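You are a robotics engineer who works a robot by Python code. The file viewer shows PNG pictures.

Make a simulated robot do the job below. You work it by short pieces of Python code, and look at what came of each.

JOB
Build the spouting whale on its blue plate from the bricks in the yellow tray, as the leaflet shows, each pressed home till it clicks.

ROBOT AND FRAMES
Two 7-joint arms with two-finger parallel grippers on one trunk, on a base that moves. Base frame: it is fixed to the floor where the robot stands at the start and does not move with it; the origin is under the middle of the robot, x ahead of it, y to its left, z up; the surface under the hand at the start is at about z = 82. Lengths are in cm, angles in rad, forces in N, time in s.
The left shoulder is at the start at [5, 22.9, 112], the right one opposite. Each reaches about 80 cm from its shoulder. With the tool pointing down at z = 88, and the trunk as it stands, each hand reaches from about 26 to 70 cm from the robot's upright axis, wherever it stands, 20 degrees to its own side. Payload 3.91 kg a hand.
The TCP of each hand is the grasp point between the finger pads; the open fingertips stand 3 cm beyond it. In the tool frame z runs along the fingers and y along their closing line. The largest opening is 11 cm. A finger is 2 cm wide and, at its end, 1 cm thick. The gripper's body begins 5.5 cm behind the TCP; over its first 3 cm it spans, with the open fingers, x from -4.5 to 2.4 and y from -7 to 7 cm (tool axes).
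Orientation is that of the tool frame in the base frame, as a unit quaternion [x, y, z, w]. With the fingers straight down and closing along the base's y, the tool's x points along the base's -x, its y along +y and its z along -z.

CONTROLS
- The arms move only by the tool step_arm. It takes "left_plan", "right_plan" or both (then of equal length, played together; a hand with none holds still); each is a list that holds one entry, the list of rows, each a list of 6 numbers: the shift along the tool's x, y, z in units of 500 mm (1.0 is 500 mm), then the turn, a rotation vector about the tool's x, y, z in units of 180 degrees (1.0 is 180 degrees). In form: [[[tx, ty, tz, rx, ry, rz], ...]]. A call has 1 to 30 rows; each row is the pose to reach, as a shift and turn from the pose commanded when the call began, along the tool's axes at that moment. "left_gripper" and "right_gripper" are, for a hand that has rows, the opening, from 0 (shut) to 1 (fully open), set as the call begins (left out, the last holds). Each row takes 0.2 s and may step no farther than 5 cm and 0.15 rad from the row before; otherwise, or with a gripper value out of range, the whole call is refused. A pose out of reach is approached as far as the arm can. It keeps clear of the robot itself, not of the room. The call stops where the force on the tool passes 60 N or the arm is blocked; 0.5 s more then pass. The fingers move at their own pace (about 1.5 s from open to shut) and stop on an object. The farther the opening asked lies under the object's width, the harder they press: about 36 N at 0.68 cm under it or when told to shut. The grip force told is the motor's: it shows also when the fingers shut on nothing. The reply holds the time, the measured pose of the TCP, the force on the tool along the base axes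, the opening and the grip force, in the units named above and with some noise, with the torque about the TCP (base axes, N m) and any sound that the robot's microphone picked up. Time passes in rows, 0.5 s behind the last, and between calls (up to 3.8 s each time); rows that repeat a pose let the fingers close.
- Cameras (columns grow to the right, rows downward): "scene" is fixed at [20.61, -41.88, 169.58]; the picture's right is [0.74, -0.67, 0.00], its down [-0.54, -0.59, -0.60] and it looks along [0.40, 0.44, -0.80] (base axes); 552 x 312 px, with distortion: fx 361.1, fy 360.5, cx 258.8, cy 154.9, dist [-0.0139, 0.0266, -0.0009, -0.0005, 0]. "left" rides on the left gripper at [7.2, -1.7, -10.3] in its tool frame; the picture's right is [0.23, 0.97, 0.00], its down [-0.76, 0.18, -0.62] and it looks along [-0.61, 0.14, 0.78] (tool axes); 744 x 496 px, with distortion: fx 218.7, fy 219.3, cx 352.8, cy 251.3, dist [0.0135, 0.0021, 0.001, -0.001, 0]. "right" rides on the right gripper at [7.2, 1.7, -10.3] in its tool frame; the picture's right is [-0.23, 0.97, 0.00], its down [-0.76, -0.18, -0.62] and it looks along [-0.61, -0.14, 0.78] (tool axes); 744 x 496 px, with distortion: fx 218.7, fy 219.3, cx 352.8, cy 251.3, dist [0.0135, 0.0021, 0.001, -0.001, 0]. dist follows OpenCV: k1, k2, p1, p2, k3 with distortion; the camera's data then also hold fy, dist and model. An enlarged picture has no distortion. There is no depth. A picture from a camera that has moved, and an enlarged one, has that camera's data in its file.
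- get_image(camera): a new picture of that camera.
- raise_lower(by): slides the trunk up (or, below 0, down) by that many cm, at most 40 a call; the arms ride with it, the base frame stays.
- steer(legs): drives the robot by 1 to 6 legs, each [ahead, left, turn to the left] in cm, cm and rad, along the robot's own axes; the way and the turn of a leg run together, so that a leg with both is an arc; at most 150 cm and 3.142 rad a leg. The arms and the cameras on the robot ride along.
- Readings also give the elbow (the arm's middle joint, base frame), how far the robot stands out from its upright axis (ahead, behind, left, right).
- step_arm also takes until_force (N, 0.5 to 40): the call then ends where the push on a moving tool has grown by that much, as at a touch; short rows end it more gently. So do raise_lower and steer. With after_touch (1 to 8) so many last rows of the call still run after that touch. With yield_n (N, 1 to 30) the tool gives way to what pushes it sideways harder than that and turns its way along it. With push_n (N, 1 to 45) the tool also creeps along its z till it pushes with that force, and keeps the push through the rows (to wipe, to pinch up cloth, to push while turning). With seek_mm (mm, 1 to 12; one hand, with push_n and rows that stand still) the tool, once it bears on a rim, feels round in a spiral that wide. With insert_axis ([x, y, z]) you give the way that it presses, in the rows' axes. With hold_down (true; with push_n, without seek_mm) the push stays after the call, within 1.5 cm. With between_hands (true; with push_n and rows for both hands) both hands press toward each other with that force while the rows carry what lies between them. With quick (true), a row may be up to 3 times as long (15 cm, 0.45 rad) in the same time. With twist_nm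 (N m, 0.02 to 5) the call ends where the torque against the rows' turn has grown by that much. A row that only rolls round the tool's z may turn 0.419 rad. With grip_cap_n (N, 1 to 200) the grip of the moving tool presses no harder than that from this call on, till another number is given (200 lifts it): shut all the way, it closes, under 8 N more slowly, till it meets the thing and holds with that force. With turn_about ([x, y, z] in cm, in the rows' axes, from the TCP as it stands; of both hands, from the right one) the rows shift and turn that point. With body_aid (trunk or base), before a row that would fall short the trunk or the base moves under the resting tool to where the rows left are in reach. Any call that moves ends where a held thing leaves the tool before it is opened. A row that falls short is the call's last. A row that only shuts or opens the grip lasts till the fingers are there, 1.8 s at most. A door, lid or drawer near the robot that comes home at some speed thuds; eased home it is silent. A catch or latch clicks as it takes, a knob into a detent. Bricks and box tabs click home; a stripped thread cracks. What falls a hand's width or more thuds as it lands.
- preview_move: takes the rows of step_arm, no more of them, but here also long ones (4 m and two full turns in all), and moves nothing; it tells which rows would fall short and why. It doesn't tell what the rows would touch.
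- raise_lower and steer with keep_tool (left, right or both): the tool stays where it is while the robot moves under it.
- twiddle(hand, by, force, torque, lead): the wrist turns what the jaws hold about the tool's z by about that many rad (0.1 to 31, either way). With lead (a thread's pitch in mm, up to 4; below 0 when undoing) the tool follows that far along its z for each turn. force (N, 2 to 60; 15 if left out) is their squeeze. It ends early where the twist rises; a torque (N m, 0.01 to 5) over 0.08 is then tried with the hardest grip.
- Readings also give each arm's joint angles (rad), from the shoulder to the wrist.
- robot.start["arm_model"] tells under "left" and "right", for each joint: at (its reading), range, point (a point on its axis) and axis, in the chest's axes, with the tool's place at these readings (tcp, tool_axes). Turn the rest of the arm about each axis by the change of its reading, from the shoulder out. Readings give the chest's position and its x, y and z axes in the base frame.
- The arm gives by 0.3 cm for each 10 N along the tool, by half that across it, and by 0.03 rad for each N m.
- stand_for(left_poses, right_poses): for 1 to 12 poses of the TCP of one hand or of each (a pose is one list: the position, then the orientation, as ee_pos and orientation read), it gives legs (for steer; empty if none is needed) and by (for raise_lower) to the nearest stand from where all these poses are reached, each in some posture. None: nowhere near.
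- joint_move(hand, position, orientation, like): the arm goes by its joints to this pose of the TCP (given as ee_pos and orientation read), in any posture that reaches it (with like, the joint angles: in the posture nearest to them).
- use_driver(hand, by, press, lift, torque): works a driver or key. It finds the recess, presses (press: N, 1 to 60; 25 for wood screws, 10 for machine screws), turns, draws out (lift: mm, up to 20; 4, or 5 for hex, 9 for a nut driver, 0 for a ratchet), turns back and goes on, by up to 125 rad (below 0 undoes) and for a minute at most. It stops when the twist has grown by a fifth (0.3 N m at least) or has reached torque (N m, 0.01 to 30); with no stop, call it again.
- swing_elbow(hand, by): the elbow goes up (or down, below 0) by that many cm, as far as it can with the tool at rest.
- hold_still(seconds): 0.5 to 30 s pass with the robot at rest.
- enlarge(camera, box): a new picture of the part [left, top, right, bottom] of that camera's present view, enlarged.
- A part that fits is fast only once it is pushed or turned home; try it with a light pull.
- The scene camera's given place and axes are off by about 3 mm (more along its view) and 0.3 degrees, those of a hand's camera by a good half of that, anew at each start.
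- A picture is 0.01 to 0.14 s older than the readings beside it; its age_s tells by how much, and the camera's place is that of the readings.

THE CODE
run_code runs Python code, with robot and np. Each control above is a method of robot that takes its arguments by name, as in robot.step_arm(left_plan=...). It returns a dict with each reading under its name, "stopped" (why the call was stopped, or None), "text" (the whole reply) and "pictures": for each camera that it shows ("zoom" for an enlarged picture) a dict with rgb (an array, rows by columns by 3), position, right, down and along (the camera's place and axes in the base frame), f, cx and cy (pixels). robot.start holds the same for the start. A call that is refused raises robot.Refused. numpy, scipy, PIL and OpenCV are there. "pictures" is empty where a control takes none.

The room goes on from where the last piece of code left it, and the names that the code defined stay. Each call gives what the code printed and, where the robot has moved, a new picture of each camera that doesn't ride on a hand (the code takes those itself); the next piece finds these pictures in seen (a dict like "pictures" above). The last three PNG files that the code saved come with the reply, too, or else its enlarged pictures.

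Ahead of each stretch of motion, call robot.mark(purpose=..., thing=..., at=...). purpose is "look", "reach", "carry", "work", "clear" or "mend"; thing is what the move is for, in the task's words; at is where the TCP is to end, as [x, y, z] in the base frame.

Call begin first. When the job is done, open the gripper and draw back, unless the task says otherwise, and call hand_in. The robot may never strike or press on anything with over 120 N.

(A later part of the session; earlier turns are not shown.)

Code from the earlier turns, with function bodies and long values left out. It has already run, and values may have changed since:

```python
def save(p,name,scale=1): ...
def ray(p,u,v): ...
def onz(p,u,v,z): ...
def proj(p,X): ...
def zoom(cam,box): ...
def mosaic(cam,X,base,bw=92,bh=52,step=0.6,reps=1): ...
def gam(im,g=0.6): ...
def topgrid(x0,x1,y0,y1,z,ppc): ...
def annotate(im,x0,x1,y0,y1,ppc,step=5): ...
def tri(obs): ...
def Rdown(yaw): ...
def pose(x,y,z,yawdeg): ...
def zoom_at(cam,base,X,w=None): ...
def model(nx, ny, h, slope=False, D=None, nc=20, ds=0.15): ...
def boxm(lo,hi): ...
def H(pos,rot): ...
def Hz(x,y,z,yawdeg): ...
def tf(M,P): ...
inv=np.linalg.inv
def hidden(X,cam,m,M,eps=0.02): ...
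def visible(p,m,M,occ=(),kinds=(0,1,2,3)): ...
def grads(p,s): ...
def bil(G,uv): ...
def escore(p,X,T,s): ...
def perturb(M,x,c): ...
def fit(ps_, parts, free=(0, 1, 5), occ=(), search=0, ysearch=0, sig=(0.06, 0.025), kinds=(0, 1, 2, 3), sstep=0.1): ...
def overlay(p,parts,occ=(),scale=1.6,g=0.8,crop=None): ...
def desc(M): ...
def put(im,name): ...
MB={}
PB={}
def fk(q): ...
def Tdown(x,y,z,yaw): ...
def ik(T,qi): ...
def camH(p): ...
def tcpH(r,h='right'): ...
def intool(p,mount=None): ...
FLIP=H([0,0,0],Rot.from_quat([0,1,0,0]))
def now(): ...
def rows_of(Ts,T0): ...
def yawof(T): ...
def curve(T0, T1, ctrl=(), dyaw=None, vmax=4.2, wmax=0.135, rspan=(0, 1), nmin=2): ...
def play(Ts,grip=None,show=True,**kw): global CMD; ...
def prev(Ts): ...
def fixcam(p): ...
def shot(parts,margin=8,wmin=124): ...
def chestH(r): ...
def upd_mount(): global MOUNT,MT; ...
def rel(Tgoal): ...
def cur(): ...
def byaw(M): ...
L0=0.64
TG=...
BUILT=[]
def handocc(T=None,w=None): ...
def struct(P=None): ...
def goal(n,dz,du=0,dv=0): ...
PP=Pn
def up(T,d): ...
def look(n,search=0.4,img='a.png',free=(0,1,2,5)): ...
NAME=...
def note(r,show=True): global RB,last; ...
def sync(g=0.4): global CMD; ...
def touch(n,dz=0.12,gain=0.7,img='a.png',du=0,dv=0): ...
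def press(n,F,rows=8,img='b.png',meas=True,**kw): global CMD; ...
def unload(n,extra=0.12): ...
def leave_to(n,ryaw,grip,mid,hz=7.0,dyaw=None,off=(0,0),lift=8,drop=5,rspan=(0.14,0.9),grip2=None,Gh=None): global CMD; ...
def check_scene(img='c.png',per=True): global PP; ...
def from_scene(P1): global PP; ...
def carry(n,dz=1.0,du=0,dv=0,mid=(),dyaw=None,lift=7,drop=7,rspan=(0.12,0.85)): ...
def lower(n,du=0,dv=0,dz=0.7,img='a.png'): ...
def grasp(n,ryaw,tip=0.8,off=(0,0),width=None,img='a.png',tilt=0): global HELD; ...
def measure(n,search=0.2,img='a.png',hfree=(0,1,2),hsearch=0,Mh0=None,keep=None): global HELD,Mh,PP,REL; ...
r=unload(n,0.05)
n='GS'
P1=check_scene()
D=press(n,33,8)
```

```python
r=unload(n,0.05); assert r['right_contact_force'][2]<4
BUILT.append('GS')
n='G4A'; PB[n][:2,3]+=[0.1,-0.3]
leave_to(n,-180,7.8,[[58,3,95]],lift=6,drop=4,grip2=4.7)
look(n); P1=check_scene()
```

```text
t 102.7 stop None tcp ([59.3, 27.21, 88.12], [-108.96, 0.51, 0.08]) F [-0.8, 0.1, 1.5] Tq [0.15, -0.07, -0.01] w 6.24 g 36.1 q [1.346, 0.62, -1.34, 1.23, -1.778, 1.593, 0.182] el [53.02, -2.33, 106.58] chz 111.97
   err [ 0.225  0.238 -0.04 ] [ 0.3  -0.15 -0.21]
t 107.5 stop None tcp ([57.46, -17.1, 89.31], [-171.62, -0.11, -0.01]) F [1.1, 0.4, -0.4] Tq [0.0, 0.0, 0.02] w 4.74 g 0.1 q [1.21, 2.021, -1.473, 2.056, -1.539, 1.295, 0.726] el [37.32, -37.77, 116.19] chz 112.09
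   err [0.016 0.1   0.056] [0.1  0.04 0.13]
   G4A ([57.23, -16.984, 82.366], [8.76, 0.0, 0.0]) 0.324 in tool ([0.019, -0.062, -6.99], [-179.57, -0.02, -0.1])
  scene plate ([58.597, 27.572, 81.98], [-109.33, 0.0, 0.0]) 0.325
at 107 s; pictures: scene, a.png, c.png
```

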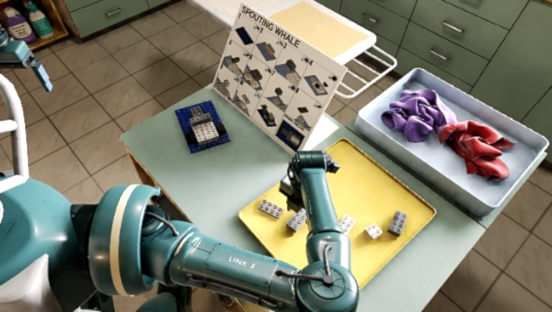

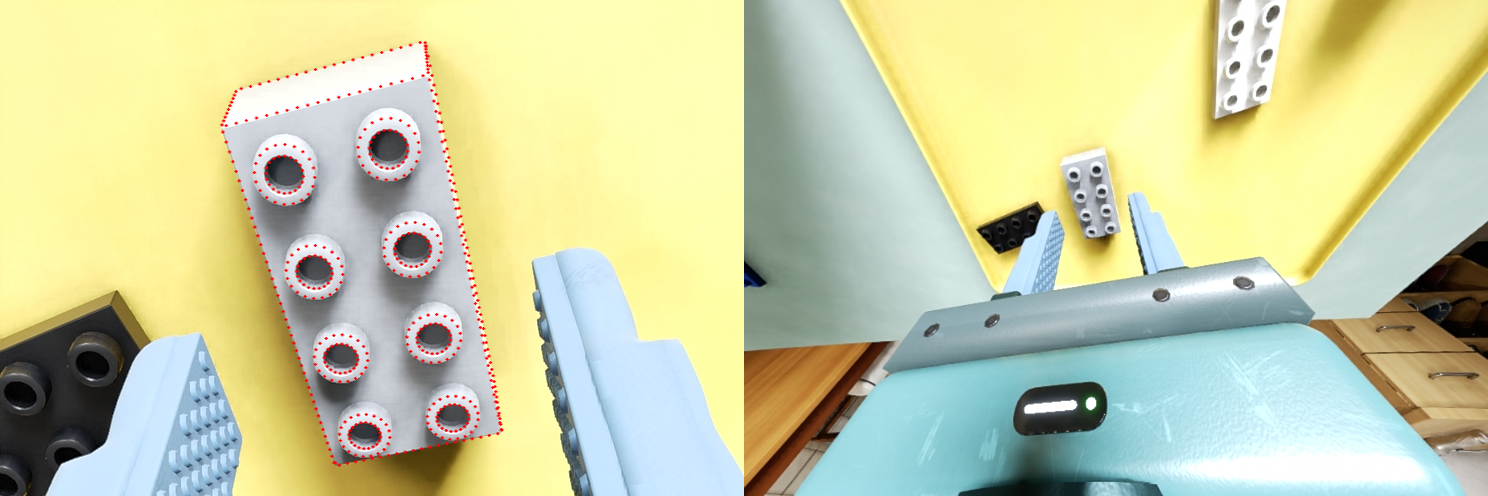

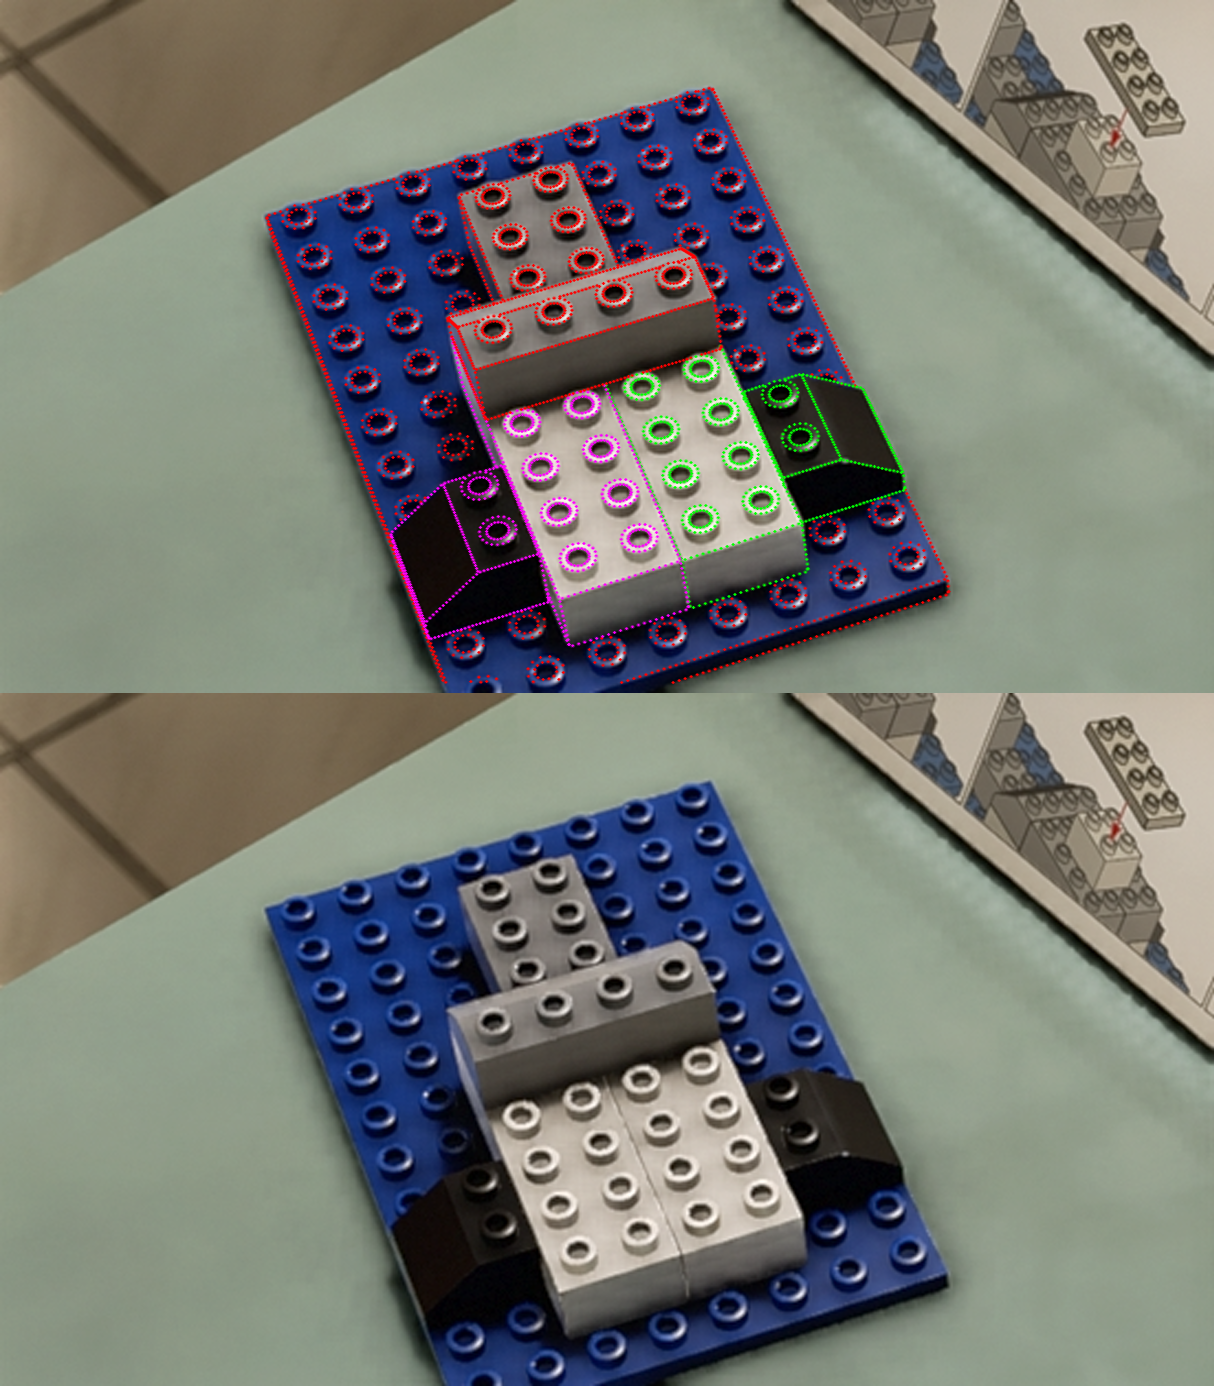

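```python
SOFF=np.array([0.0,0.42]); from_scene(P1)
grasp(n,-180,tip=0.85,width=3.2)
carry(n,dz=1.8,du=0.8,mid=[[58,2,94]],drop=4.5,lift=7)
D=measure(n,0.4,'b.png')
```

```text
down F [0.5, -0.4, 0.1] None [-0.28  0.05 -0.02]
  grip 3.05 35.6 [0.5, -0.3, -0.5]
   G4A ([57.11, -16.89, 82.432], [8.38, 0.0, 0.0]) 0.326 in tool ([-0.157, 0.003, -3.763], [-179.93, -0.09, -0.14])
  goal yaw -109.2 from -171.5
t 112.9 stop None tcp ([58.5, 21.06, 90.08], [-109.12, 0.03, 0.16]) F [-0.2, 0.8, -0.5] Tq [0.0, 0.03, -0.01] w 3.05 g 36.2 q [1.318, 0.82, -1.288, 1.501, -1.752, 1.655, 0.244] el [53.95, -8.57, 106.98] chz 112.07
   err [ 0.157 -0.405  0.03 ] [-0.29 -0.21  0.06]
  slip [-0.022  0.005  0.043] 0.303 plate ([58.607, 27.038, 82.074], [-108.91, -0.05, 0.08]) 0.285
  OFF ([1.05, 0.242, 1.727], [-0.11, -0.15, 0.22])
at 113 s; pictures: scene, a.png, b.png
```

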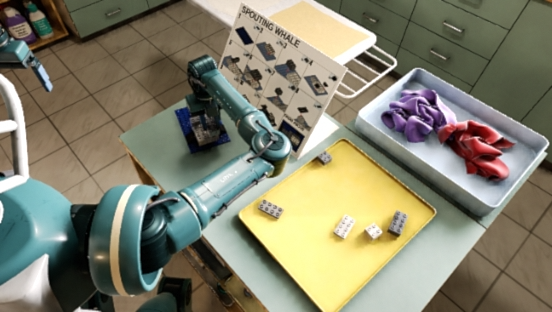

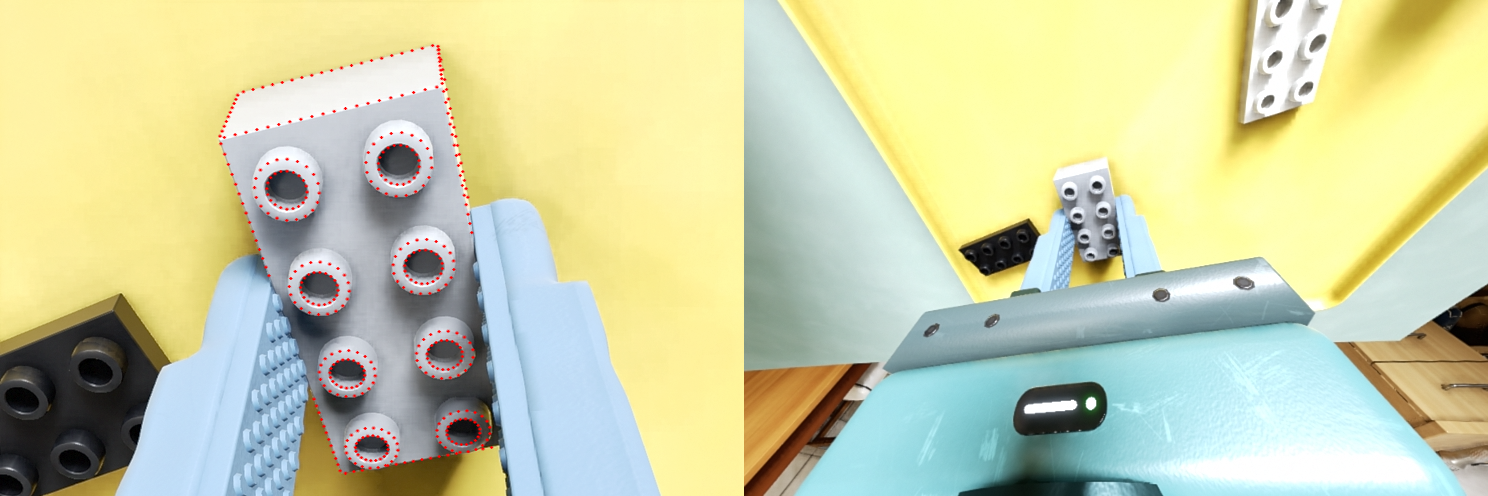

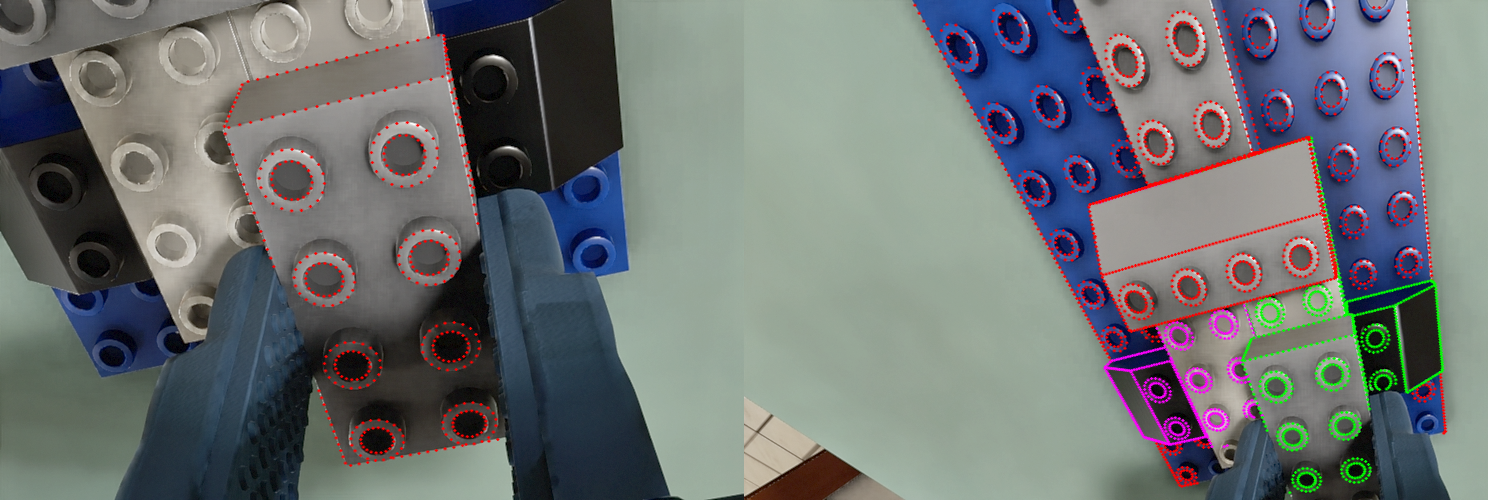

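```python
D=lower(n,du=0.2,img=None)
assert last['stopped'] is None
D=touch(n)
assert abs(D[0,3])<0.08 and abs(D[1,3])<0.08
D=press(n,33,8)
```

```text
t 114.0 stop None tcp ([58.58, 21.99, 88.97], [-108.96, -0.05, -0.32]) F [0.5, 0.4, 0.8] Tq [-0.01, -0.02, -0.01] w 3.05 g 36.2 q [1.306, 0.789, -1.293, 1.459, -1.761, 1.63, 0.234] el [53.6, -7.49, 106.61] chz 112.07
   err [ 0.047  0.105 -0.063] [ 0.11  0.05 -0.14]
  slip [-0.032  0.003  0.059] 0.292 plate ([58.703, 27.21, 82.032], [-108.94, 0.14, 0.06]) 0.281
  OFF ([0.113, -0.04, 0.697], [-0.15, 0.01, -0.24])
t 114.9 stop None tcp ([58.62, 22.18, 88.55], [-109.22, 0.03, 0.16]) F [-0.6, -1.4, 5.8] Tq [-0.05, 0.01, 0.04] w 3.05 g 36.3 q [1.3, 0.782, -1.3, 1.452, -1.772, 1.625, 0.234] el [53.74, -7.51, 106.38] chz 112.09
   err [-0.111  0.013  0.163] [-0.16 -0.02 -0.23]
  slip [-0.032  0.     0.057] 0.28 plate ([58.538, 27.094, 82.075], [-108.9, 0.01, -0.07]) 0.285
  OFF ([0.032, -0.012, 0.294], [-0.14, -0.09, 0.29])
t 116.7 stop None tcp ([58.67, 22.15, 88.32], [-109.06, 0.4, 0.43]) F [-1.3, -6.4, 32.8] Tq [-0.22, 0.14, 0.02] w 3.05 g 35.6 q [1.29, 0.78, -1.3, 1.445, -1.78, 1.613, 0.23] el [53.71, -7.38, 105.99] chz 112.16
  >> ['heard: click']
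  slip [-0.038  0.009  0.087] 0.297 plate ([58.607, 27.086, 81.934], [-108.91, -0.0, 0.01]) 0.281
  OFF ([0.022, -0.001, -0.063], [-0.21, 0.29, 0.49])
at 117 s; pictures: scene, a.png, b.png
```

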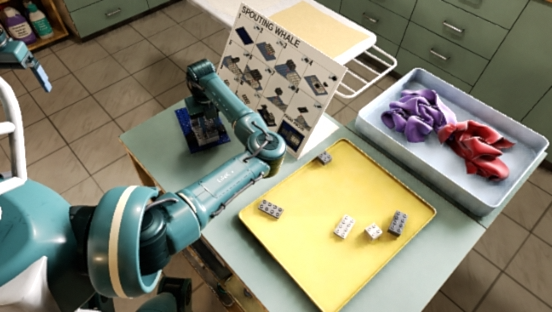

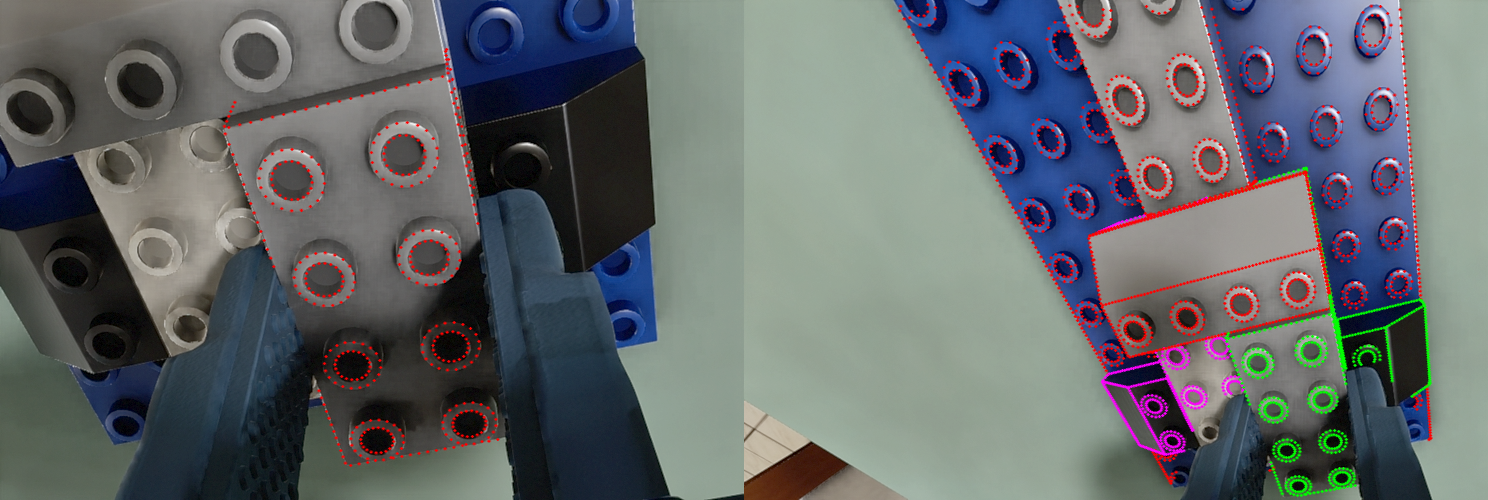

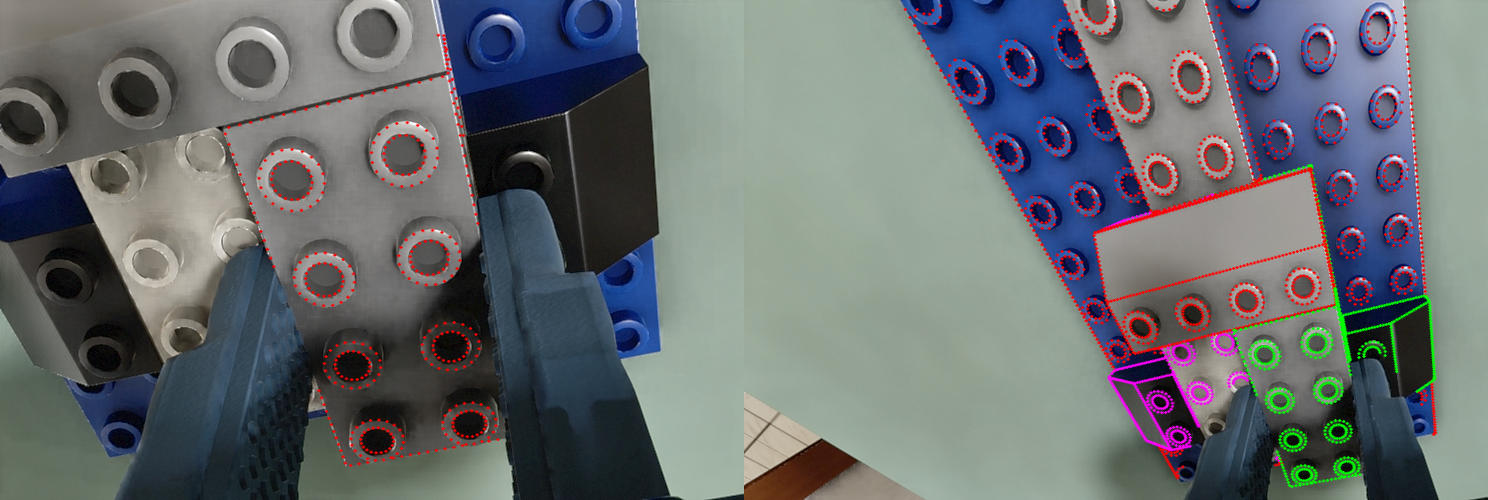

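```python
def release(w,img=None):
    r=play([cur()],grip=w/11); return r
def leave_to(n,ryaw,grip,mid,hz=7.0,dyaw=None,off=(0,0),lift=7,drop=4,rspan=(0.12,0.9),Gh=None):
    sync(0.2)
    c=tf(PB[n],[off[0],off[1],0])
    if Gh is None: Gh=Tdown(c[0],c[1],82.3+hz,byaw(PB[n])+ryaw)
    C0=cur().copy(); p0=C0[:3,3]
    Ts=curve(C0,Gh,[p0+[0,0,lift/2],p0+[0,0,lift]]+list(mid)+[Gh[:3,3]+[0,0,drop]],rspan=rspan,dyaw=dyaw)
    t=robot.preview_move(right_plan=rows_of(Ts if len(Ts)<=30 else Ts[::-2][::-1],C0))['text']; assert 'every row' in t,t
    robot.mark(purpose='reach',thing=NAME[n],at=[float(c[0]),float(c[1]),86.1])
    return play(Ts,grip=None if grip is None else grip/11)
r=unload(n,0.08); assert r['right_contact_force'][2]<4
D=measure(n,0,None)
release(4.6)
D=measure(n,0.5,None)
BUILT.append('G4A')
n='G4B'; PB[n][:2,3]+=[0.25,-0.3]
leave_to(n,-90,7.8,[[60,-3,95],[69,-27,95]],lift=6,hz=7.3)
look(n); P1=check_scene()
```

```text
t 117.9 stop None tcp ([58.79, 22.11, 88.32], [-109.06, 0.05, 0.32]) F [0.0, -0.1, -0.1] Tq [0.13, -0.15, 0.0] w 3.05 g 36.1 q [1.295, 0.785, -1.3, 1.456, -1.777, 1.618, 0.234] el [53.84, -7.57, 106.36] chz 111.96
   err [0.055 0.04  0.048] [ 0.01 -0.3  -0.18]
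  slip [-0.041  0.011  0.093] 0.292 plate ([58.697, 27.121, 82.053], [-108.78, -0.1, -0.06]) 0.281
  OFF ([0.021, -0.002, -0.061], [-0.2, 0.26, 0.47])
t 118.7 stop None tcp ([58.79, 22.1, 88.35], [-109.06, 0.05, 0.32]) F [0.4, 0.2, 0.8] Tq [0.03, 0.01, 0.01] w 4.65 g 0.0 q [1.295, 0.785, -1.3, 1.456, -1.777, 1.62, 0.234] el [53.84, -7.57, 106.36] chz 111.96
   err [0.062 0.029 0.08 ] [ 0.   -0.28 -0.18]
  slip [-0.022 -0.002 -0.014] 0.302 plate ([58.709, 27.116, 82.026], [-108.68, 0.05, 0.06]) 0.281
  OFF ([0.025, -0.008, 0.008], [-0.3, 0.1, 0.35])
t 123.2 stop None tcp ([76.1, -35.13, 89.41], [-73.01, -0.09, 0.07]) F [-0.5, 0.8, 0.3] Tq [0.02, 0.01, -0.02] w 7.84 g 0.1 q [1.185, 1.627, -1.415, 0.737, -1.386, 1.435, -1.937] el [46.63, -31.15, 112.29] chz 111.92
   err [ 0.031  0.113 -0.097] [-0.1  -0.01  0.06]
   G4B ([75.985, -35.192, 82.384], [17.39, 0.0, 0.0]) 0.348 in tool ([-0.093, 0.017, -7.119], [90.37, -0.02, 0.09])
  scene plate ([58.67, 27.547, 81.98], [-109.22, 0.0, 0.0]) 0.325
at 123 s; pictures: scene, a.png, c.png
```

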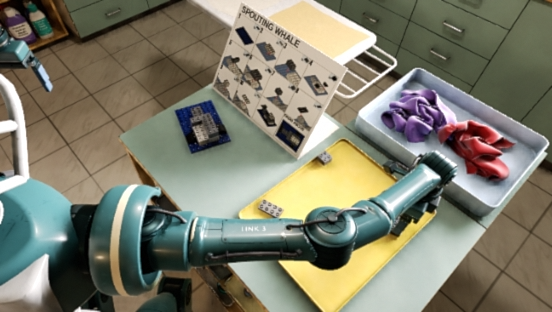

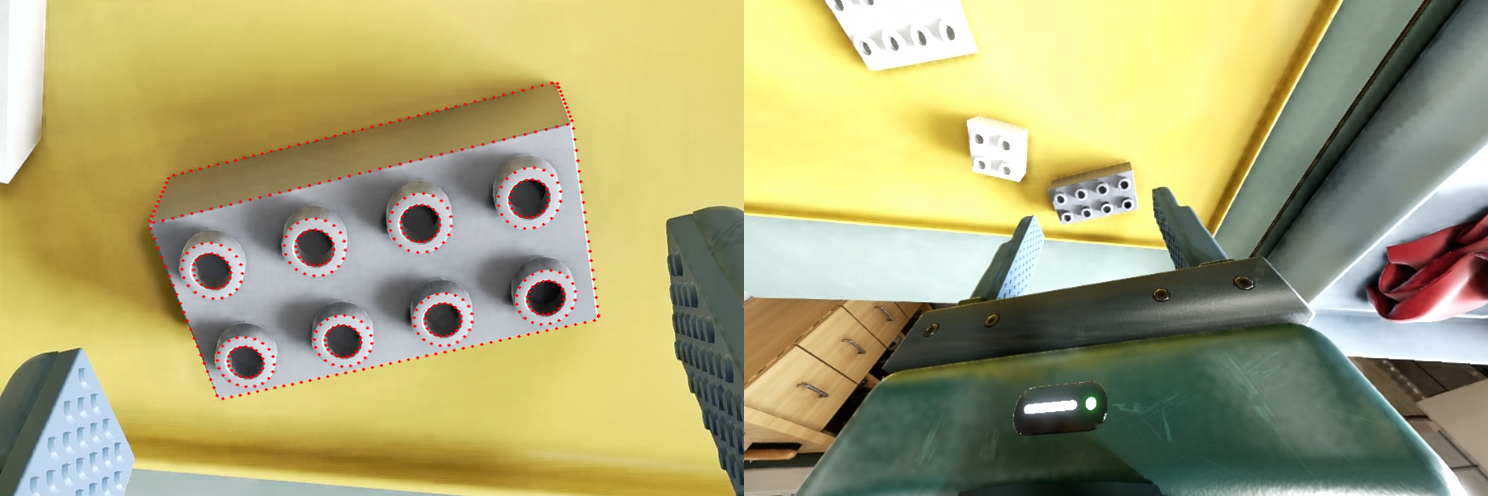

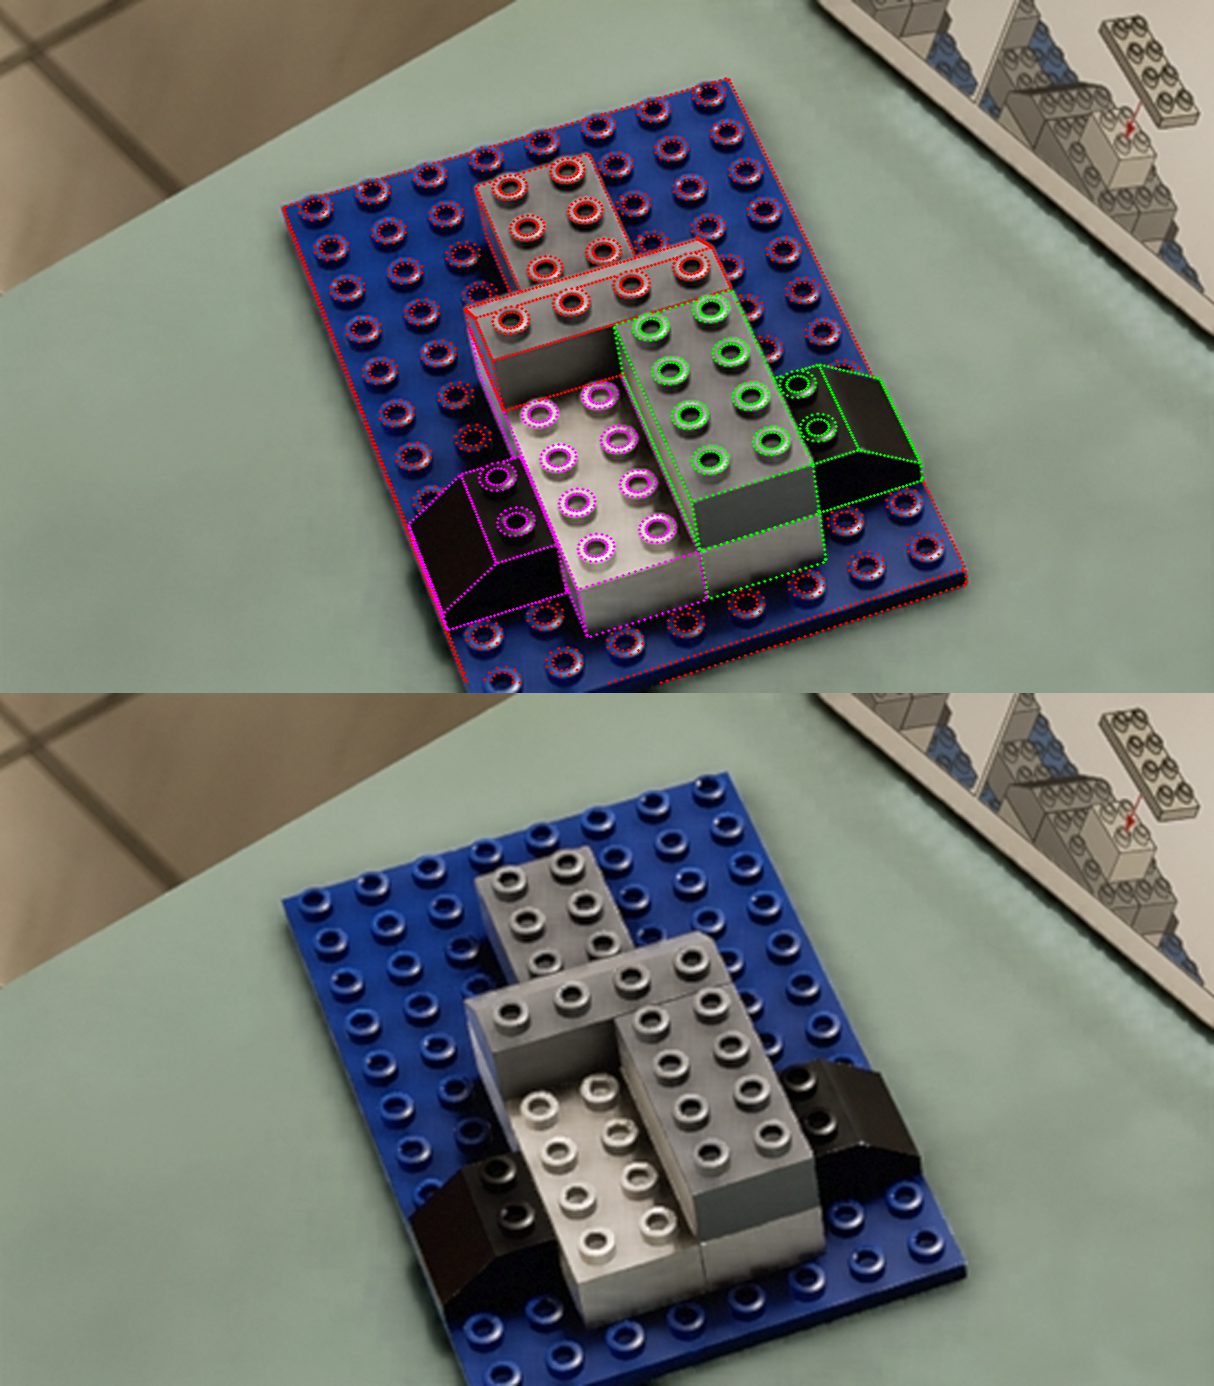

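```python
from_scene(P1)
sync(); c=tf(PB[n],[0,0,1.62]); G=Tdown(c[0],c[1],c[2]+3,byaw(PB[n])-90.15)
r=play(curve(cur(),rel(G),vmax=1.3))
look(n,0.3,None); d=(inv(now())@PB[n])[2,3]
if abs(d-4.62)>0.1:
    print('adjust',d)
else:
    r=play([cur()],grip=0,grip_cap_n=14); look(n,0.2); HELD=inv(now())@PB[n]
```

```text
t 124.0 stop None tcp ([76.08, -35.17, 87.2], [-73.01, -0.09, 0.07]) F [0.1, 0.2, 0.8] Tq [0.01, 0.03, 0.04] w 7.84 g 0.1 q [1.136, 1.606, -1.477, 0.716, -1.299, 1.361, -1.955] el [46.97, -30.67, 111.84] chz 111.92
   err [ 0.061 -0.191  0.111] [-0.09 -0.01 -0.25]
   G4B ([76.032, -35.332, 82.356], [17.42, 0.0, 0.0]) 0.353 in tool ([-0.055, 0.002, -4.759], [90.47, -0.0, 0.03])
adjust 4.758691323792831
at 124 s; pictures: scene, 498_zoom.png
```

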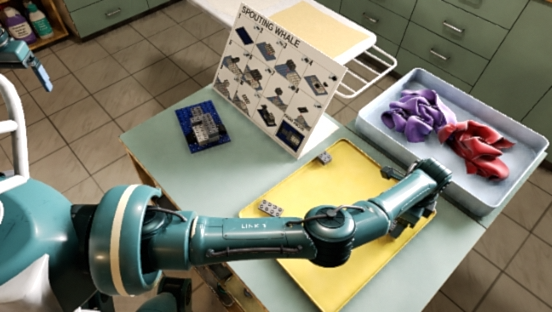

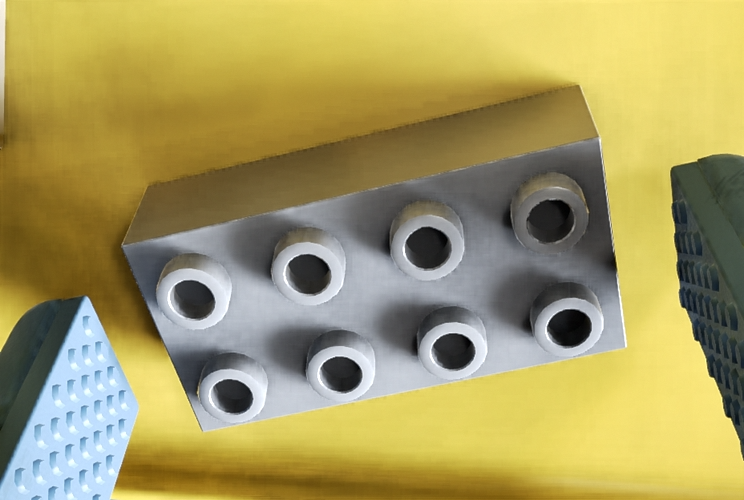

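```python
G=up(cur(),-0.19)
r=play([G,G,G,G],grip=0,grip_cap_n=14); look(n,0.2); HELD=inv(now())@PB[n]
```

```text
t 125.0 stop None tcp ([75.97, -34.96, 86.86], [-73.01, -0.09, 0.07]) F [0.6, -0.1, 0.2] Tq [0.0, 0.02, 0.0] w 6.3 g 13.1 q [1.129, 1.607, -1.482, 0.721, -1.292, 1.353, -1.951] el [46.48, -30.37, 111.98] chz 111.92
   err [-0.031 -0.096  0.014] [-0.18 -0.08 -0.13]
   G4B ([75.969, -35.277, 82.305], [17.46, 0.0, 0.0]) 0.343 in tool ([-0.017, 0.015, -4.522], [90.39, 0.03, 0.14])
at 125 s; pictures: scene, a.png
```

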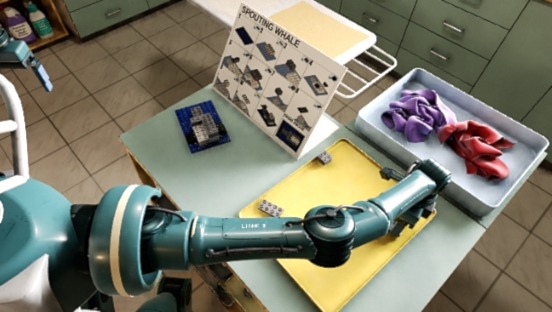

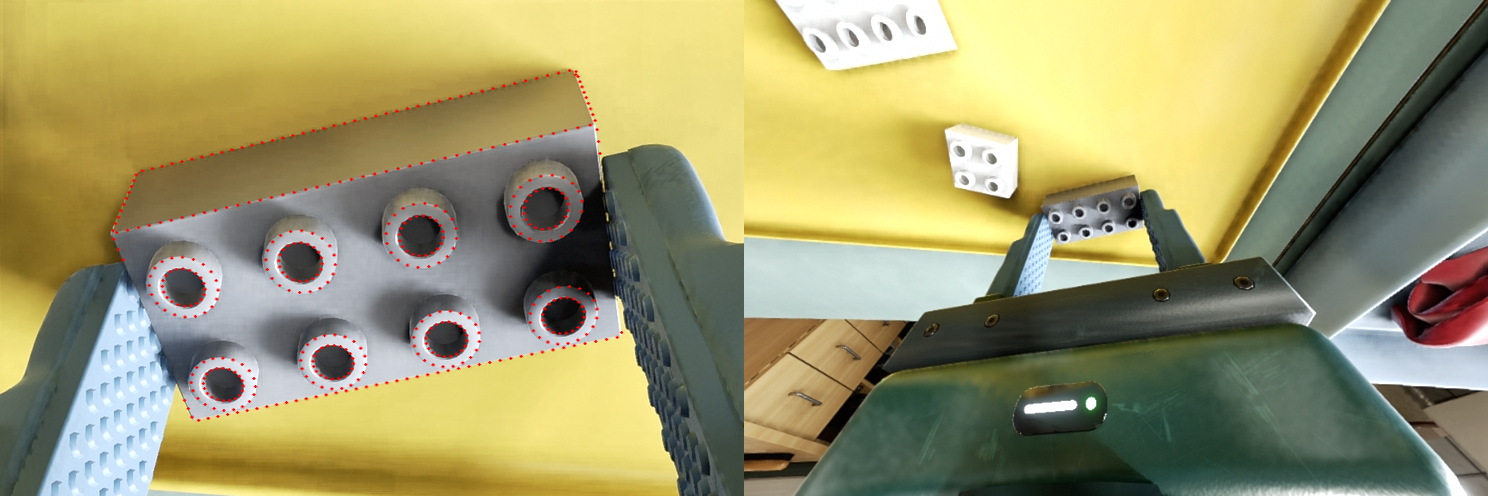

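```python
PP[:2,3]+=[0.15,0]
carry(n,dz=1.9,du=0.8,dv=-0.8,mid=[[67,-24,95],[58,0,95]],drop=4.5,lift=7)
D=measure(n,0.4,'b.png',hfree=range(6))
print(desc(FLIP@HELD))
```

```text
goal yaw -19.4 from -72.8
t 129.9 stop None tcp ([54.61, 22.88, 91.19], [-19.7, -0.21, 0.15]) F [-0.5, -0.3, -0.2] Tq [0.0, -0.02, 0.02] w 6.29 g 13.1 q [1.34, 0.773, -1.3, 1.583, -1.737, 1.677, -1.189] el [53.78, -6.87, 107.22] chz 111.98
   err [-0.03   0.167  0.252] [-0.01 -0.05 -0.14]
  slip [ 0.008 -0.003  0.004] 0.321 plate ([58.871, 27.142, 81.968], [-108.72, -0.18, -0.19]) 0.311
  OFF ([0.686, -0.961, 2.138], [-0.39, 0.19, 0.24])
([-0.017, 0.015, -4.522], [90.39, 0.03, 0.14])
at 130 s; pictures: scene, b.png
```

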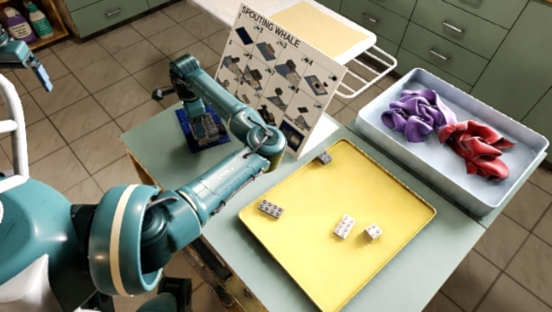

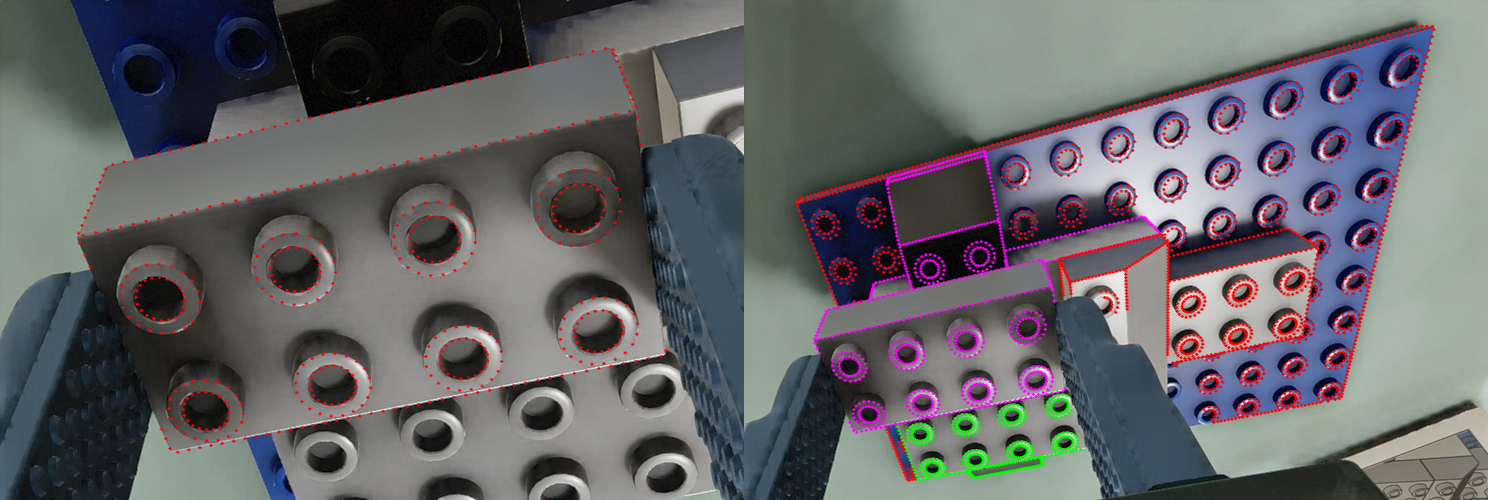

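```python
sync()
r=play([rel(goal(n,1.65,0.35,-0.45)),rel(goal(n,1.3,0.12,-0.12)),rel(goal(n,1.1,0,0)),rel(goal(n,1.02,-0.08,0.08))],until_force=5)
D=measure(n,0.3)
```

```text
t 131.3 stop None tcp ([55.96, 23.3, 90.16], [-19.11, -0.09, 0.13]) F [0.2, 0.8, 0.2] Tq [0.0, 0.04, -0.06] w 6.29 g 13.4 q [1.328, 0.761, -1.309, 1.522, -1.752, 1.653, -1.246] el [53.78, -6.48, 106.89] chz 111.98
   err [ 0.061 -0.057  0.03 ] [ 0.11 -0.38 -0.05]
  slip [ 0.01   0.004 -0.001] 0.307 plate ([58.999, 27.125, 82.011], [-108.61, -0.09, -0.11]) 0.316
  OFF ([-0.047, 0.048, 1.017], [-0.07, 0.13, 0.22])
at 131 s; pictures: scene, a.png
```

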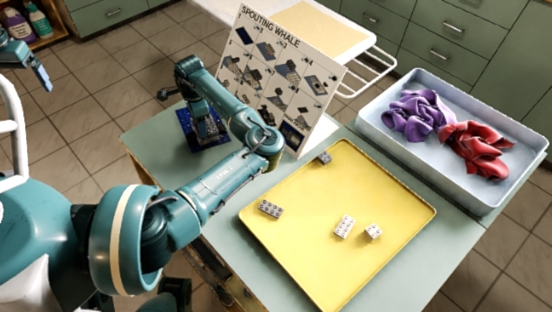

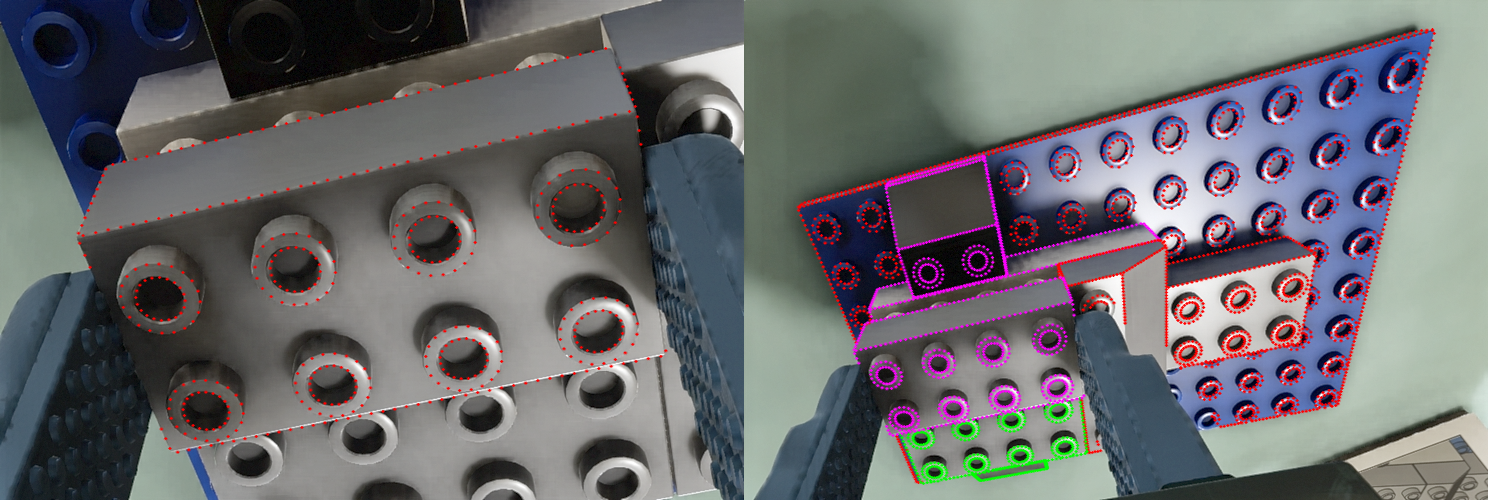

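```python
r=play([rel(goal(n,0.92,-0.03,0.02))])
D=measure(n,0,None)
assert r['right_contact_force'][2]<1.8 and abs(D[0,3])<0.08 and abs(D[1,3])<0.08
release(6.9)
D=measure(n,0.2,Mh0=PP@Hz(0,0,0.37,0)@TG[n],hsearch=0.3,hfree=range(6),keep=False)
```

```text
t 131.8 stop None tcp ([56.04, 23.26, 89.98], [-19.11, 0.06, -0.36]) F [0.4, -1.0, 0.1] Tq [-0.02, -0.02, -0.02] w 6.29 g 13.1 q [1.33, 0.757, -1.309, 1.513, -1.747, 1.658, -1.25] el [53.68, -6.52, 106.82] chz 111.98
   err [ 0.244  0.004 -0.108] [-0.1  -0.33 -0.07]
  slip [ 0.011  0.005 -0.004] 0.303 plate ([59.163, 27.218, 81.876], [-108.56, 0.01, -0.14]) 0.315
  OFF ([0.004, 0.043, 0.924], [-0.08, -0.32, 0.05])
t 132.4 stop None tcp ([56.06, 23.24, 89.99], [-19.11, 0.68, -0.11]) F [-0.3, -0.5, -0.7] Tq [-0.02, 0.0, 0.02] w 6.89 g 0.2 q [1.326, 0.761, -1.306, 1.513, -1.742, 1.653, -1.253] el [53.52, -6.73, 106.69] chz 111.98
   err [ 0.062 -0.095 -0.085] [ 0.17  0.17 -0.07]
  slip [ 0.173 -0.15  -0.067] 0.299 plate ([58.942, 27.128, 81.879], [-108.55, -0.06, -0.25]) 0.311
  OFF ([0.022, 0.025, 0.291], [-0.28, -0.55, -0.28])
at 132 s; pictures: scene, a.png
```

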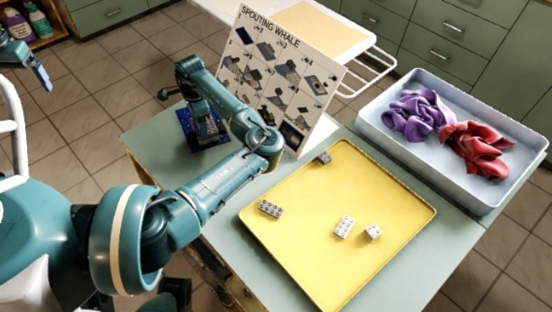

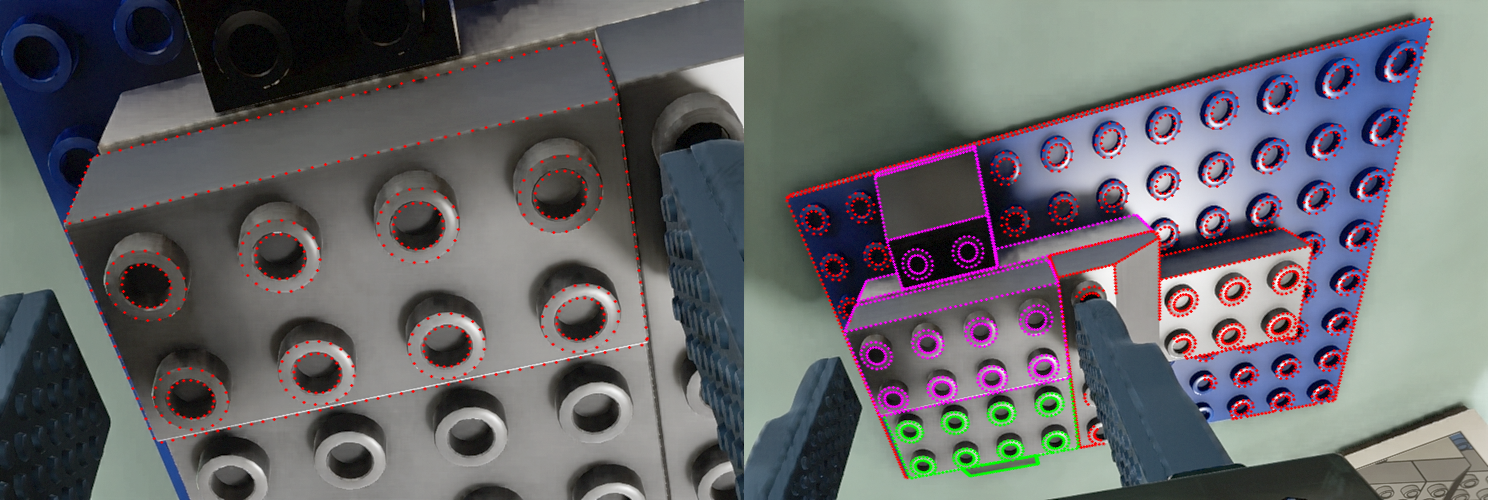

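```python
def over(n,dz,gyaw,du=0,dv=0):
    # tool pose with fingertips on the stud tops of brick n when it is dz proud
    return PP@Hz(TG[n][0,3]+du,TG[n][1,3]+dv,TG[n][2,3]+MB[n]['h']+0.4+dz+3.1,gyaw)@FLIP
robot.mark(purpose='work',thing='press grey 2x4 brick home',at=[float(v) for v in over(n,0,90)[:3,3]])
r=play([rel(over(n,0.9,90))],show=False)
r=play([cur()],grip=4.0/11,grip_cap_n=200)
print(desc(inv(PP)@now()@FLIP))
r=play([rel(over(n,0.5,90)),rel(over(n,0.1,90))],until_force=10)
D=measure(n,0.2,Mh0=PP@Hz(0,0,0.33,0)@TG[n],hsearch=0.3,hfree=range(6),keep=False)
print(desc(inv(PP)@now()@FLIP))
```

```text
t 133.8 stop None tcp ([55.96, 23.19, 90.79], [-18.53, 0.08, -0.24]) F [1.1, -0.1, -0.3] Tq [-0.01, -0.04, 0.02] w 3.99 g 0.1 q [1.344, 0.759, -1.304, 1.517, -1.738, 1.676, -1.257] el [53.88, -6.5, 107.5] chz 111.98
   err [ 0.243 -0.125  0.091] [-0.21  0.09 -0.09]
([4.771, -1.42, 9.056], [89.98, -0.2, -0.34])
t 134.6 stop None tcp ([55.68, 23.19, 90.22], [-18.53, 0.32, 0.53]) F [-0.6, 0.4, 4.5] Tq [-0.1, 0.05, -0.03] w 4.01 g 0.0 q [1.326, 0.766, -1.304, 1.532, -1.747, 1.649, -1.25] el [53.55, -6.79, 106.96] chz 111.99
   err [ 0.163 -0.156  0.302] [ 0.27 -0.04 -0.17]
  slip [-0.021  0.17  -0.02 ] 0.291 plate ([59.096, 27.114, 81.927], [-108.7, -0.08, -0.19]) 0.312
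  OFF ([0.019, 0.035, 0.261], [-0.15, -0.12, -0.34])
([4.897, -1.797, 8.242], [90.07, 0.08, 0.51])
at 135 s; pictures: scene, a.png
```

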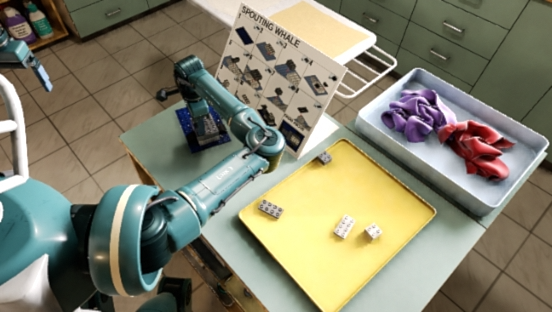

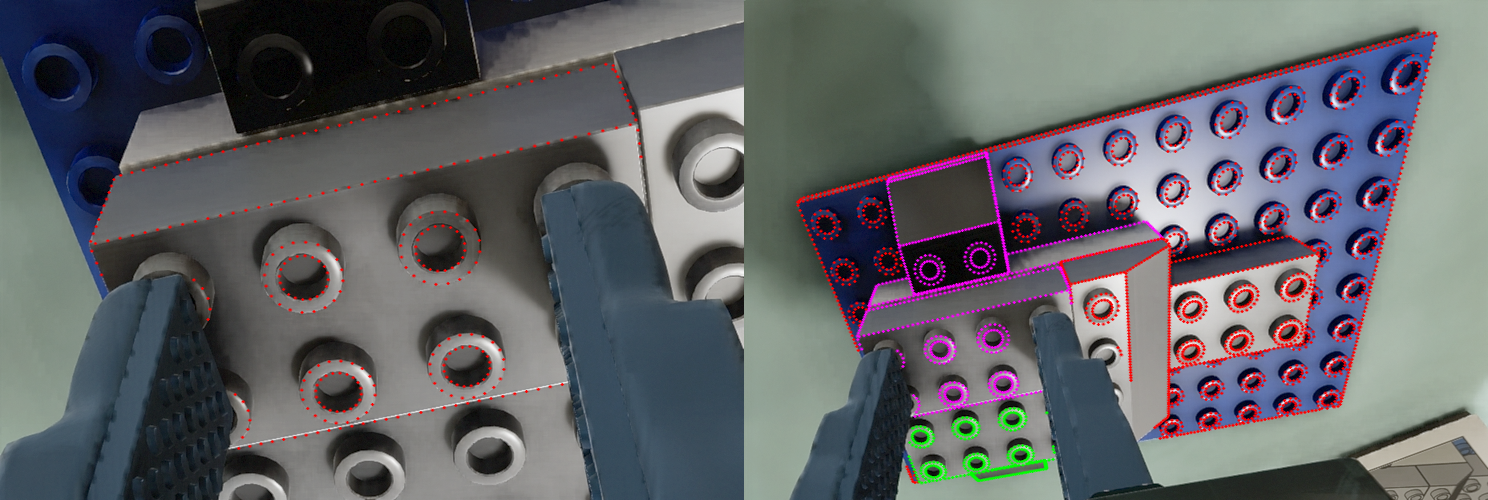

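```python
press(n,35,8,meas=False)
D=measure(n,0.2,Mh0=PP@Hz(0,0,0.0,0)@TG[n],hsearch=0.3,hfree=range(6),keep=False)
print(desc(inv(PP)@now()@FLIP))
```

```text
t 136.3 stop None tcp ([55.62, 23.37, 89.98], [-18.53, 0.06, 0.34]) F [-0.5, -1.3, 35.9] Tq [-0.68, 0.15, -0.02] w 4.02 g 0.1 q [1.321, 0.757, -1.307, 1.518, -1.754, 1.648, -1.255] el [53.56, -6.6, 106.68] chz 112.06
  >> ['heard: click']
  slip [-0.017  0.011 -0.097] 0.316 plate ([59.073, 27.17, 81.894], [-108.65, -0.02, -0.19]) 0.313
  OFF ([0.025, 0.046, -0.058], [-0.15, -0.14, -0.05])
([4.875, -1.832, 7.938], [90.07, -0.25, 0.29])
at 136 s; pictures: scene, a.png
```

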